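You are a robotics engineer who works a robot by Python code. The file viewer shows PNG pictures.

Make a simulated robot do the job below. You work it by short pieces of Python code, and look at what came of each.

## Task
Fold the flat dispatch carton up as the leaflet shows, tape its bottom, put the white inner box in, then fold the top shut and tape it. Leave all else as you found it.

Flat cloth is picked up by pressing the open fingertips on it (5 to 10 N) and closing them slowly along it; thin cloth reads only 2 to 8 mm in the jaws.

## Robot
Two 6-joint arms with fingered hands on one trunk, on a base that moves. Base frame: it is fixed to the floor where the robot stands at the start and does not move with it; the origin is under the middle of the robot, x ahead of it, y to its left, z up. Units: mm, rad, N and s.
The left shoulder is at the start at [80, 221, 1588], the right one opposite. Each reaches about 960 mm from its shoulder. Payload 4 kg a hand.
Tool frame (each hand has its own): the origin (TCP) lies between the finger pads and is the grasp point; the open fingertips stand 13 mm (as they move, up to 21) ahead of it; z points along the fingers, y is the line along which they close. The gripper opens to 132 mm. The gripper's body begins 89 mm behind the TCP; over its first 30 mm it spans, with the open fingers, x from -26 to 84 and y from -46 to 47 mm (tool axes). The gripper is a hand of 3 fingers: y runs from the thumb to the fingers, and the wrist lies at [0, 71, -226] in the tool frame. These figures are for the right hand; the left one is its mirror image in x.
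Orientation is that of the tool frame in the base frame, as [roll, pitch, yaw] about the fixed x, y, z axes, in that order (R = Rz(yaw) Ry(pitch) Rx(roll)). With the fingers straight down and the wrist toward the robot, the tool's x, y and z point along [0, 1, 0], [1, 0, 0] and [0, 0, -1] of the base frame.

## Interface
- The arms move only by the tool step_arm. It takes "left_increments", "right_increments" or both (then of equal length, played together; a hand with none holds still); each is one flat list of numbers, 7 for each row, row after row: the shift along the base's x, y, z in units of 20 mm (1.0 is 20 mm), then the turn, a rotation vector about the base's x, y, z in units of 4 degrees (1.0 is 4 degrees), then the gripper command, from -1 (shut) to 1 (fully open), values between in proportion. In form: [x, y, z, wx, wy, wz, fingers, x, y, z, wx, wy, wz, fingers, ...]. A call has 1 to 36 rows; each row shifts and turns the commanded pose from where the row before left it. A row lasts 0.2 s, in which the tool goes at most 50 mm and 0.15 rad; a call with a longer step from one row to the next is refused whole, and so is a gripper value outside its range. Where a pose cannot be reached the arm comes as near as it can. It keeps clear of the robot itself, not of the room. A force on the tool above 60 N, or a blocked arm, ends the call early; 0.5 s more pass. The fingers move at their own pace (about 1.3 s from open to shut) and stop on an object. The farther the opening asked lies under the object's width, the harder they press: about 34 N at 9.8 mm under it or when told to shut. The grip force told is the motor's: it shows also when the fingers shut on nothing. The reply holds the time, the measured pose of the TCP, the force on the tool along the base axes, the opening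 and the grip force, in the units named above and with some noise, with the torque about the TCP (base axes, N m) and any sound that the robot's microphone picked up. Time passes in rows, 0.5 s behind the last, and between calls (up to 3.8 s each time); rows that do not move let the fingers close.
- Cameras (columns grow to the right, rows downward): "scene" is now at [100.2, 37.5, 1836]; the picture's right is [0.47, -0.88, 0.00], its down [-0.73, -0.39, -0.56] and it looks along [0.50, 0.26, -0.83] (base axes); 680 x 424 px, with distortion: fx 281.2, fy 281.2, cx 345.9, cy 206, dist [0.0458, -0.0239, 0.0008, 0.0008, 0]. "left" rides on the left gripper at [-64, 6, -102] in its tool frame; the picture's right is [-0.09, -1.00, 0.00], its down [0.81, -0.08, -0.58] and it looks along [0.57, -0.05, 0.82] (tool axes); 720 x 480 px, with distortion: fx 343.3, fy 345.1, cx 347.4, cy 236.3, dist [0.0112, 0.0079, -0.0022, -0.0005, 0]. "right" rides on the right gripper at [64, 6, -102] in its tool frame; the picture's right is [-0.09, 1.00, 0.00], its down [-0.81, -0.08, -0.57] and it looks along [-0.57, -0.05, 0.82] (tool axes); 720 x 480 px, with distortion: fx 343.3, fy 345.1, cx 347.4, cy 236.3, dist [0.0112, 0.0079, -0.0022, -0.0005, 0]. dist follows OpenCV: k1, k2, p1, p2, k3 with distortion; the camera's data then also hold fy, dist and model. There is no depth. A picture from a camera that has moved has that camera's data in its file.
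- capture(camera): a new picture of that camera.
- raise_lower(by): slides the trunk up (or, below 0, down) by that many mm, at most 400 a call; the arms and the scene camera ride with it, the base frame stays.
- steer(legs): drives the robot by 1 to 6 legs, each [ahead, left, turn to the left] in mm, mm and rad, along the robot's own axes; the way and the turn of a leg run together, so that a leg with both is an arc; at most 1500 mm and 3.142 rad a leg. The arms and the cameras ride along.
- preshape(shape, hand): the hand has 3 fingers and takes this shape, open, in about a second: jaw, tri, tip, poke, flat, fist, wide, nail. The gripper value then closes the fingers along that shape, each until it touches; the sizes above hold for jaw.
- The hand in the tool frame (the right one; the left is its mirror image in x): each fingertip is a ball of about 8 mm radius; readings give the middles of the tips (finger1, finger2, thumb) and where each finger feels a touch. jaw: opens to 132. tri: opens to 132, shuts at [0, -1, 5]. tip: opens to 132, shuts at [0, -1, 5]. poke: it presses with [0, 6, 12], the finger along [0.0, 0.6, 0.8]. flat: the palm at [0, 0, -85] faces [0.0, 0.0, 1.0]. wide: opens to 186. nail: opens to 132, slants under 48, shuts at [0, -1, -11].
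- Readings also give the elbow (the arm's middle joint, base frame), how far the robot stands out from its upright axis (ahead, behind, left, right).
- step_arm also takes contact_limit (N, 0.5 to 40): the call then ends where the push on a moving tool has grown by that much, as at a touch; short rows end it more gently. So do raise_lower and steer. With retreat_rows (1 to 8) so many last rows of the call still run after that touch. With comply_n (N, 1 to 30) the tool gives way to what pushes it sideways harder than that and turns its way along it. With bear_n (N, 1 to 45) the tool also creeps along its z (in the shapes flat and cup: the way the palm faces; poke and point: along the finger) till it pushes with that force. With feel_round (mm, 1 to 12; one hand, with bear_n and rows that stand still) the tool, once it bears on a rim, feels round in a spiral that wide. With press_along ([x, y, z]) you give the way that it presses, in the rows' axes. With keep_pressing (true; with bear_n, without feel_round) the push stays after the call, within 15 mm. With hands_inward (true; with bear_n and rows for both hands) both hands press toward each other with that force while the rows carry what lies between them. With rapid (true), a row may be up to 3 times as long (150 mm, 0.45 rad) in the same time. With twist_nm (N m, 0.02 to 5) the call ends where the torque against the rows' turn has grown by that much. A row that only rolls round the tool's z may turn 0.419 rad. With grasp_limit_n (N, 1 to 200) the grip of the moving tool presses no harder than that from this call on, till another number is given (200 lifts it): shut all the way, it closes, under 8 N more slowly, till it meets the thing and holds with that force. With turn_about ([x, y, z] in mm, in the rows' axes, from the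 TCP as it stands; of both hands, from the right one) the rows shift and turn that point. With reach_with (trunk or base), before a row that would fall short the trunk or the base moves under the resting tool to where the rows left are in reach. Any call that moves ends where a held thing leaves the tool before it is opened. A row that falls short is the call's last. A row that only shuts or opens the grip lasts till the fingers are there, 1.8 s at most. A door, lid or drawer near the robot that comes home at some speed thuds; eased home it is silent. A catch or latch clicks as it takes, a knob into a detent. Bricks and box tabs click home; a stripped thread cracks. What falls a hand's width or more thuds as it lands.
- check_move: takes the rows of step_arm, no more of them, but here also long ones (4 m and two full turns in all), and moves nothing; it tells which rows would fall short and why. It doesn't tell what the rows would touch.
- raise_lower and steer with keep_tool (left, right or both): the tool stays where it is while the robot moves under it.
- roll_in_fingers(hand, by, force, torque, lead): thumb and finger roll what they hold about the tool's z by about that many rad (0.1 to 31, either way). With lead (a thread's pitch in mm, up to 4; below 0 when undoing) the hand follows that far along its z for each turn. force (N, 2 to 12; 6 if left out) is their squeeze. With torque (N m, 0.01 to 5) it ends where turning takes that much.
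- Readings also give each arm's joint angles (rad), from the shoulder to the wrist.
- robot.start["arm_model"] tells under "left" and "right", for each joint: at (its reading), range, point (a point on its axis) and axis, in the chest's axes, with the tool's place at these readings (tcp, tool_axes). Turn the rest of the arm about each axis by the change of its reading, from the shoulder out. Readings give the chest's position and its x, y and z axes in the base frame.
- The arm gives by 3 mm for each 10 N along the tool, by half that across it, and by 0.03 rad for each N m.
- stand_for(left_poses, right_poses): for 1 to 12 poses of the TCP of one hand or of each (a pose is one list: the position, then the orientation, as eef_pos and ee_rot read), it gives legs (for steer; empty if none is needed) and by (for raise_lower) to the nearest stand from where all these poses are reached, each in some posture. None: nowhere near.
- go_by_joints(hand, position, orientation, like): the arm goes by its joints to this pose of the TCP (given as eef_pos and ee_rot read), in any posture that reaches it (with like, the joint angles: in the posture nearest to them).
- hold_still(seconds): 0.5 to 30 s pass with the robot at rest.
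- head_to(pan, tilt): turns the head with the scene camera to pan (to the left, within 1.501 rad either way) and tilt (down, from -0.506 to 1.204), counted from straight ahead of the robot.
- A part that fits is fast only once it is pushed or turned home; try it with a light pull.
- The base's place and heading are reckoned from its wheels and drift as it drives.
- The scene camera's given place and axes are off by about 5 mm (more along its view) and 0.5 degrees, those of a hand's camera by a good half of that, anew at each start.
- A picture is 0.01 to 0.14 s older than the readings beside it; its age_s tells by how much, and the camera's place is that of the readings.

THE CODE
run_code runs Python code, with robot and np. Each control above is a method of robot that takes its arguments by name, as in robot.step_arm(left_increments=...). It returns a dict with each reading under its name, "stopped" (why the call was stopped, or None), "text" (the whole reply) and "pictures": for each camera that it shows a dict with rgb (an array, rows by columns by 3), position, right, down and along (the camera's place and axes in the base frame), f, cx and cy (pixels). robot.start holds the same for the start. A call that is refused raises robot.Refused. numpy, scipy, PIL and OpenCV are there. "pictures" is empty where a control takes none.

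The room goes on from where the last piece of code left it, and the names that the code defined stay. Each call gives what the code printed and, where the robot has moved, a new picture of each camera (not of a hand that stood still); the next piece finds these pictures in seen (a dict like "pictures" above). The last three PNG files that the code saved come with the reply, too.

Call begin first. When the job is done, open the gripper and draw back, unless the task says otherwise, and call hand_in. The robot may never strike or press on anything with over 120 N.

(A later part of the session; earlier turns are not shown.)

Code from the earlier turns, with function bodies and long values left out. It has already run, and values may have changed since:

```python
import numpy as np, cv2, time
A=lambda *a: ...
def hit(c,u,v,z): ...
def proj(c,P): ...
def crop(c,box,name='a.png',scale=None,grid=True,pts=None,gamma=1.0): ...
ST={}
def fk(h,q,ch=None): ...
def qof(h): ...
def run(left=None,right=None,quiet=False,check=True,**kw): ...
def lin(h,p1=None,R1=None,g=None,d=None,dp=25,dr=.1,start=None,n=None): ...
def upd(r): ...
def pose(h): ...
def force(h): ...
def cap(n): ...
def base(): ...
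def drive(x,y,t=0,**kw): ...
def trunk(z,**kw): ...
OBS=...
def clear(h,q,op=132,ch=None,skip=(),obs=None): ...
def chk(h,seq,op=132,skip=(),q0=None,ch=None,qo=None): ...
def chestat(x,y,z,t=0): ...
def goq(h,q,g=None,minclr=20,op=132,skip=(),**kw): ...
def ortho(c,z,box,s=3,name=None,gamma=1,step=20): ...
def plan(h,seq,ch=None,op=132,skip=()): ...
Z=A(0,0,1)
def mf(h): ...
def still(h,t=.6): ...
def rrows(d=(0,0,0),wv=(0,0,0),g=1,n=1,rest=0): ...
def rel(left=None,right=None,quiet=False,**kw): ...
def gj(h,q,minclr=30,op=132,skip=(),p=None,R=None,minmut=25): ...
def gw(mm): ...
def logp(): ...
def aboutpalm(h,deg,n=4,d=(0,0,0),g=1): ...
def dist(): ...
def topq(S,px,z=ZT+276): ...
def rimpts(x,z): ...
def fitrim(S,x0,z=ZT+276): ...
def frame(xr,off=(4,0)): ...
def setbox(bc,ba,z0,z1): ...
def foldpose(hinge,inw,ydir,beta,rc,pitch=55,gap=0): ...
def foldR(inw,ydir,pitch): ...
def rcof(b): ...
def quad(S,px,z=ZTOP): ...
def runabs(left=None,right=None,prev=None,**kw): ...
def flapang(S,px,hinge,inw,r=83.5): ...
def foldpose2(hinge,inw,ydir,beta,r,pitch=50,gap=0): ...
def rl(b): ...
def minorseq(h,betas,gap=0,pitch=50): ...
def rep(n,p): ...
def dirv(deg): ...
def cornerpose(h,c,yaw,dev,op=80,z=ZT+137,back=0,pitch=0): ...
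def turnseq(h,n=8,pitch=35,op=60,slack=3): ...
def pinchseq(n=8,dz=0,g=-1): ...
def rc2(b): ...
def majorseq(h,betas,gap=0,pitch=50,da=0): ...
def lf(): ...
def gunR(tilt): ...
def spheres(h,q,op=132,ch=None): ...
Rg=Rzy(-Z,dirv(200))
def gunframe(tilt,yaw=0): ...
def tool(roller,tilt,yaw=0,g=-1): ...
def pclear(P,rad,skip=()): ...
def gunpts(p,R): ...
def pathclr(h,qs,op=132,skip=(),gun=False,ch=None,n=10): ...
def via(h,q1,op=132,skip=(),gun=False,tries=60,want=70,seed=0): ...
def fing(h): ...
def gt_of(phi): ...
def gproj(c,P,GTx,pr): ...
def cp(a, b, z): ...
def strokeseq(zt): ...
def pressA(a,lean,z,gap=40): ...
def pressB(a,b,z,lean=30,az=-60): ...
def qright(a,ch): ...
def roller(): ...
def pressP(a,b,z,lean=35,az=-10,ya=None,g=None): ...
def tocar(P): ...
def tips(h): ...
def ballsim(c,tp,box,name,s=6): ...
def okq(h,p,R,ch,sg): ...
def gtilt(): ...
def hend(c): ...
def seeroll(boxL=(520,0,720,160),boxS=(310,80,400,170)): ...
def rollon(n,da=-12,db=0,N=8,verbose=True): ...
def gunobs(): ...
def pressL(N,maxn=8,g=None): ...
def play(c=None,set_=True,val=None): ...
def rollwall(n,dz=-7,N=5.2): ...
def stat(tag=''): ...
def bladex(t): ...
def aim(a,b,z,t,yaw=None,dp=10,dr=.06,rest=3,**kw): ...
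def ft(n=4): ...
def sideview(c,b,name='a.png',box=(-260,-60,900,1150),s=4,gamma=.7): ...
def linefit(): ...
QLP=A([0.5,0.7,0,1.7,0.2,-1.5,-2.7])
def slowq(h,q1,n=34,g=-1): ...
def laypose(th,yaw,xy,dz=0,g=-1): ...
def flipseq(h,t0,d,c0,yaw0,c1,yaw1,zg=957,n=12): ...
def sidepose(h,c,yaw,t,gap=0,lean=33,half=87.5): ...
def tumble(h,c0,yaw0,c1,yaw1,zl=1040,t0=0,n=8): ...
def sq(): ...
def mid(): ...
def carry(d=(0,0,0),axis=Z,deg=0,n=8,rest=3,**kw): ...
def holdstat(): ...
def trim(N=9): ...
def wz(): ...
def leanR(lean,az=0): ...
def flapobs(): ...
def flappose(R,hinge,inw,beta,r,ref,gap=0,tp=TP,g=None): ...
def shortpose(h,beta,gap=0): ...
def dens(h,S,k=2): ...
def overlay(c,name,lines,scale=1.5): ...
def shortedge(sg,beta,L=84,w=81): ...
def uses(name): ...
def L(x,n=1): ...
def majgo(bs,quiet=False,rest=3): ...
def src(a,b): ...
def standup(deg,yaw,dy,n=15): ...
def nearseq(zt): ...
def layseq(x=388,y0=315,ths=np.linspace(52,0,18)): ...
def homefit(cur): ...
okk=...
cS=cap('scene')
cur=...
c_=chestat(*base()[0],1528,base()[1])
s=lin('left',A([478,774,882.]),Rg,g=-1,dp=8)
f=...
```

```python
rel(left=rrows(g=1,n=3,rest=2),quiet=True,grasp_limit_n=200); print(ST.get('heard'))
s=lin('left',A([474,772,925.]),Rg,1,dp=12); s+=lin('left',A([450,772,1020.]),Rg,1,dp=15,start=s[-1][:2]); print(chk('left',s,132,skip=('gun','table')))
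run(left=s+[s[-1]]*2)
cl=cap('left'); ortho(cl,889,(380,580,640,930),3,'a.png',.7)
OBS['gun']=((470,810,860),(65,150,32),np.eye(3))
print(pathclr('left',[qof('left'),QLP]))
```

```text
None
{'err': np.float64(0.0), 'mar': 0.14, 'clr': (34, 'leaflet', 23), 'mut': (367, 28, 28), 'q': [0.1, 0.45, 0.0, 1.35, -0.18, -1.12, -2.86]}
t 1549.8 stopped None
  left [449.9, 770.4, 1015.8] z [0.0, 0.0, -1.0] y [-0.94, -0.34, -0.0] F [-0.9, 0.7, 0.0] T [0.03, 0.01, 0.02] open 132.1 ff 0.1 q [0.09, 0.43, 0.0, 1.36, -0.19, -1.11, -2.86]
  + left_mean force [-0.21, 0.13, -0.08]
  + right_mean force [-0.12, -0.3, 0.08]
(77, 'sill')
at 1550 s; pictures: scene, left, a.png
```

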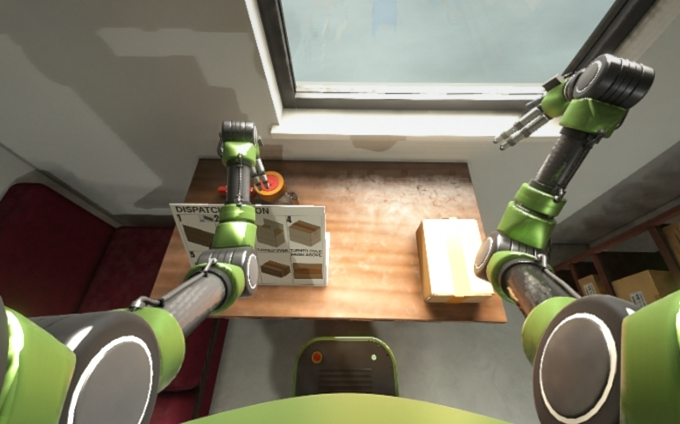

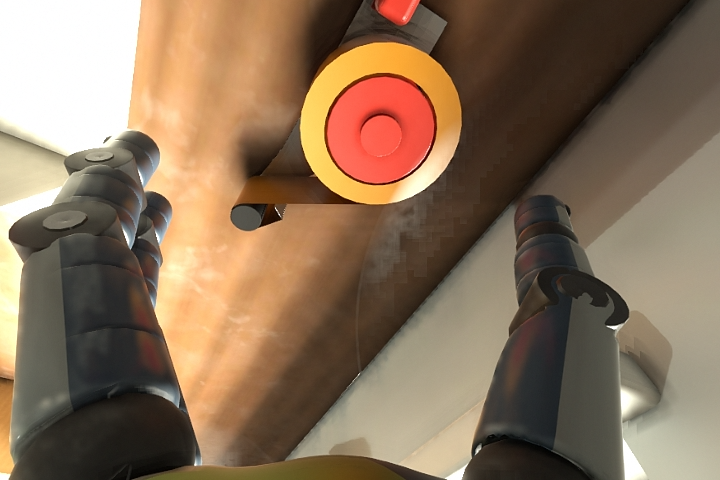

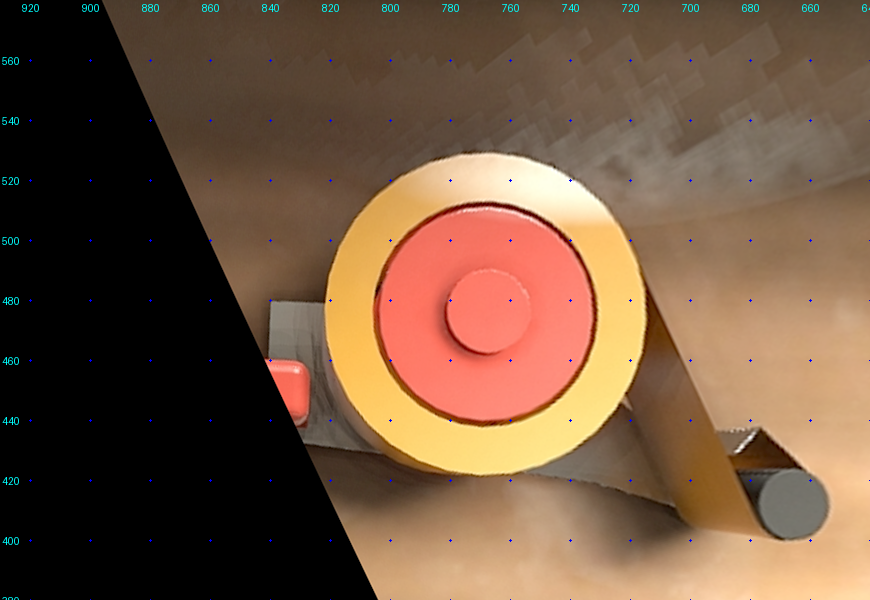

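```python
s=lin('left',A([420,775,1130.]),Rg,1,dp=20); print(chk('left',s,132)); run(left=s,quiet=True)
print(pathclr('left',[qof('left'),QLP])); goq('left',QLP,g=1)
drive(-480,300)
upd(robot.hold_still(seconds=10))
cS=cap('scene'); crop(cS,(80,110,460,270),'a.png')
cur={}
print(hit(cS,*proj(cS,A([476,768,893.])).ravel()[:2],893),ST['left_opening'],ST['right_opening'],ST.get('heard'))
crop(cS,(335,150,430,250),'b.png',gamma=1.5)
```

```text
{'err': np.float64(0.0), 'mar': 0.07, 'clr': (79, 'leaflet', 4), 'mut': (367, 28, 28), 'q': [0.11, 0.45, 0.0, 1.67, -0.16, -1.44, -2.93]}
(76, 'leaflet')
{'err': np.float64(0.0), 'mar': 0.1, 'clr': (96, 'leaflet', 4), 'mut': (372, 28, 28), 'q': [0.5, 0.7, 0.0, 1.7, 0.2, -1.5, -2.7]}
t 1553.7 stopped None
  left [448.6, 933.1, 1306.3] z [0.37, -0.29, -0.88] y [-0.76, -0.64, -0.11] F [-1.0, 0.6, -0.1] T [-0.01, -0.02, -0.01] open 132.1 ff 0.1 q [0.5, 0.7, 0.0, 1.72, 0.21, -1.52, -2.7]
base (array([-482.969,  302.984]), -0.0030000000000000027) None
[475.96  767.911 893.   ] 132.1 131.3 None
at 1567 s; pictures: scene, right, left, a.png, b.png
```

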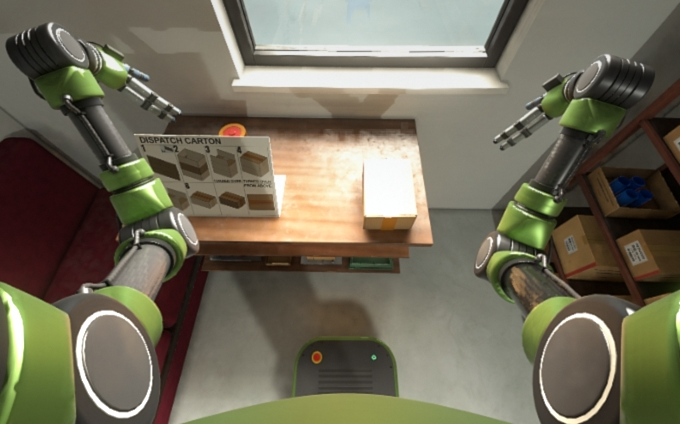

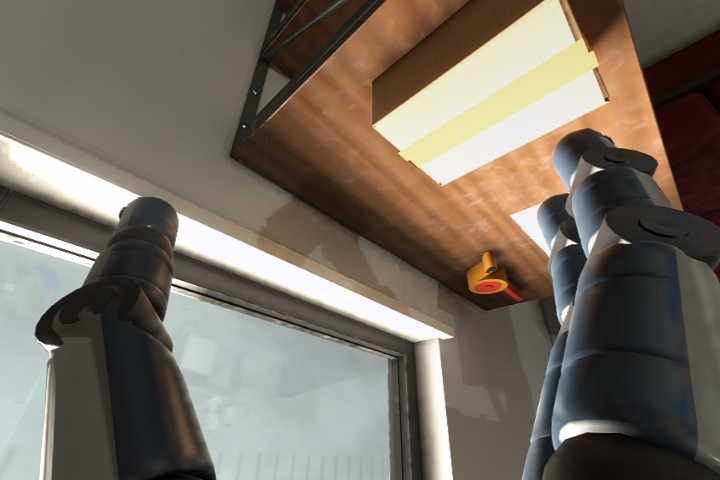

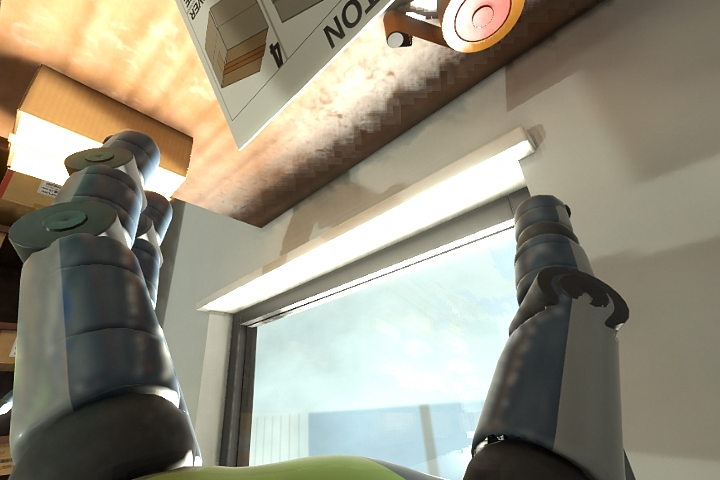

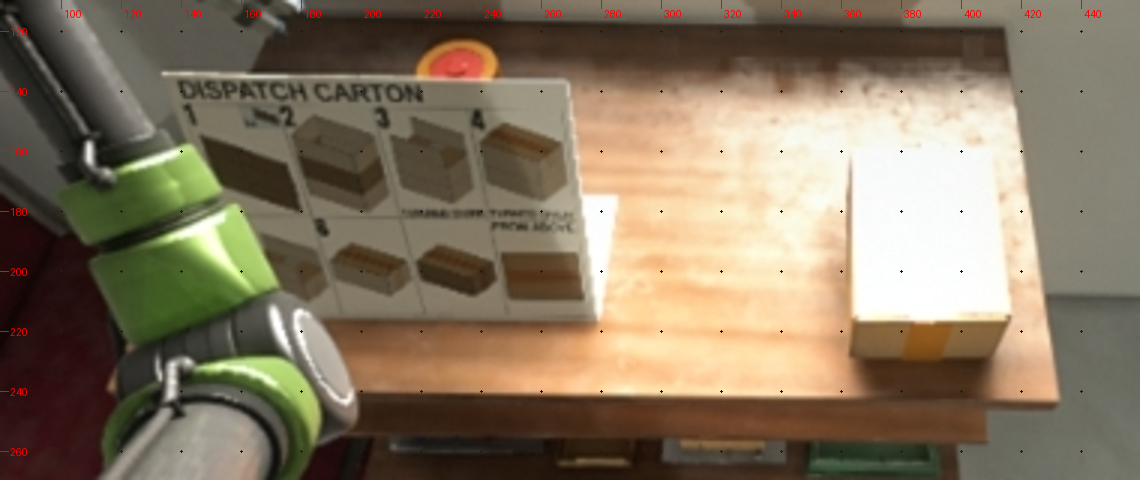

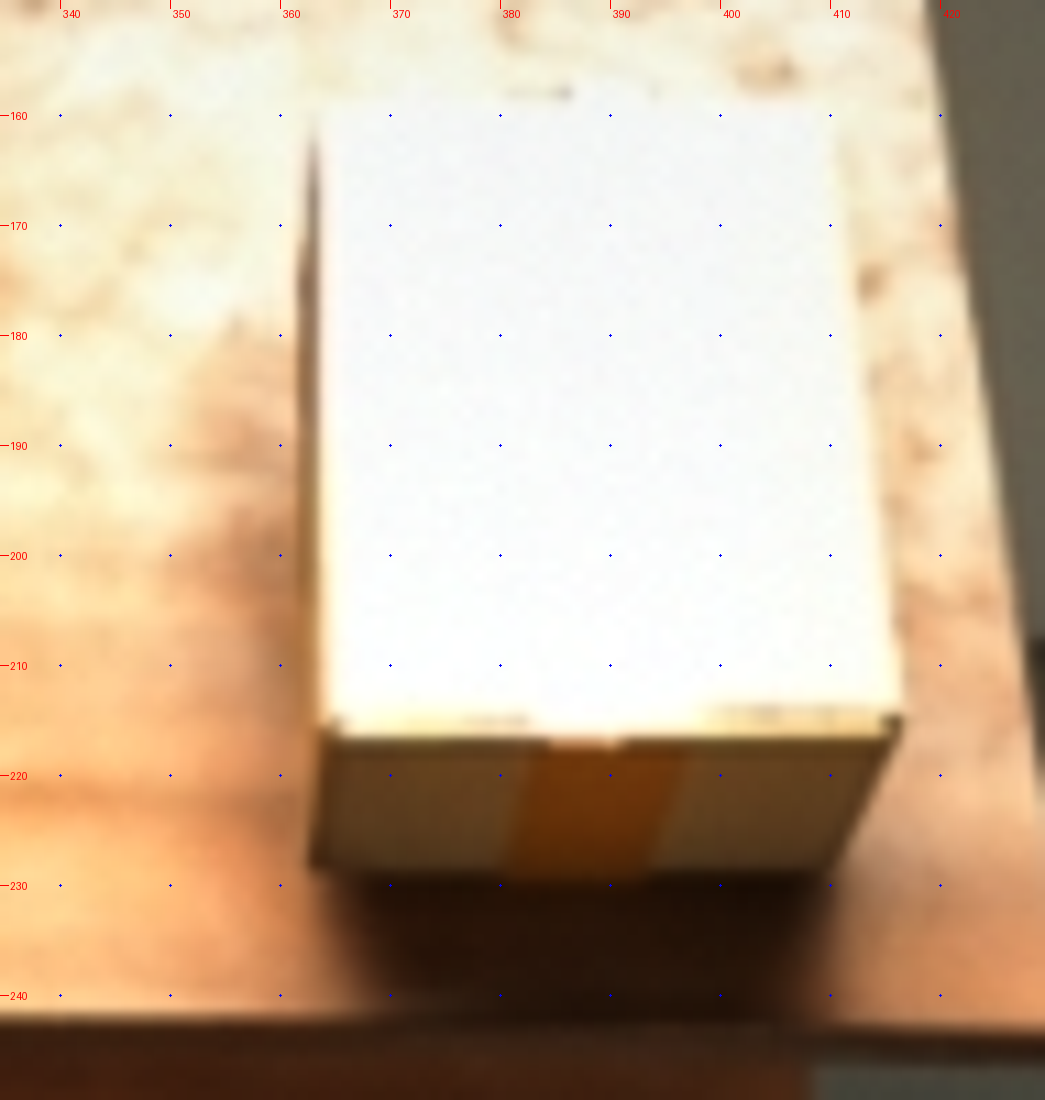

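Request:
hand_in()

```text
Handed in.
```

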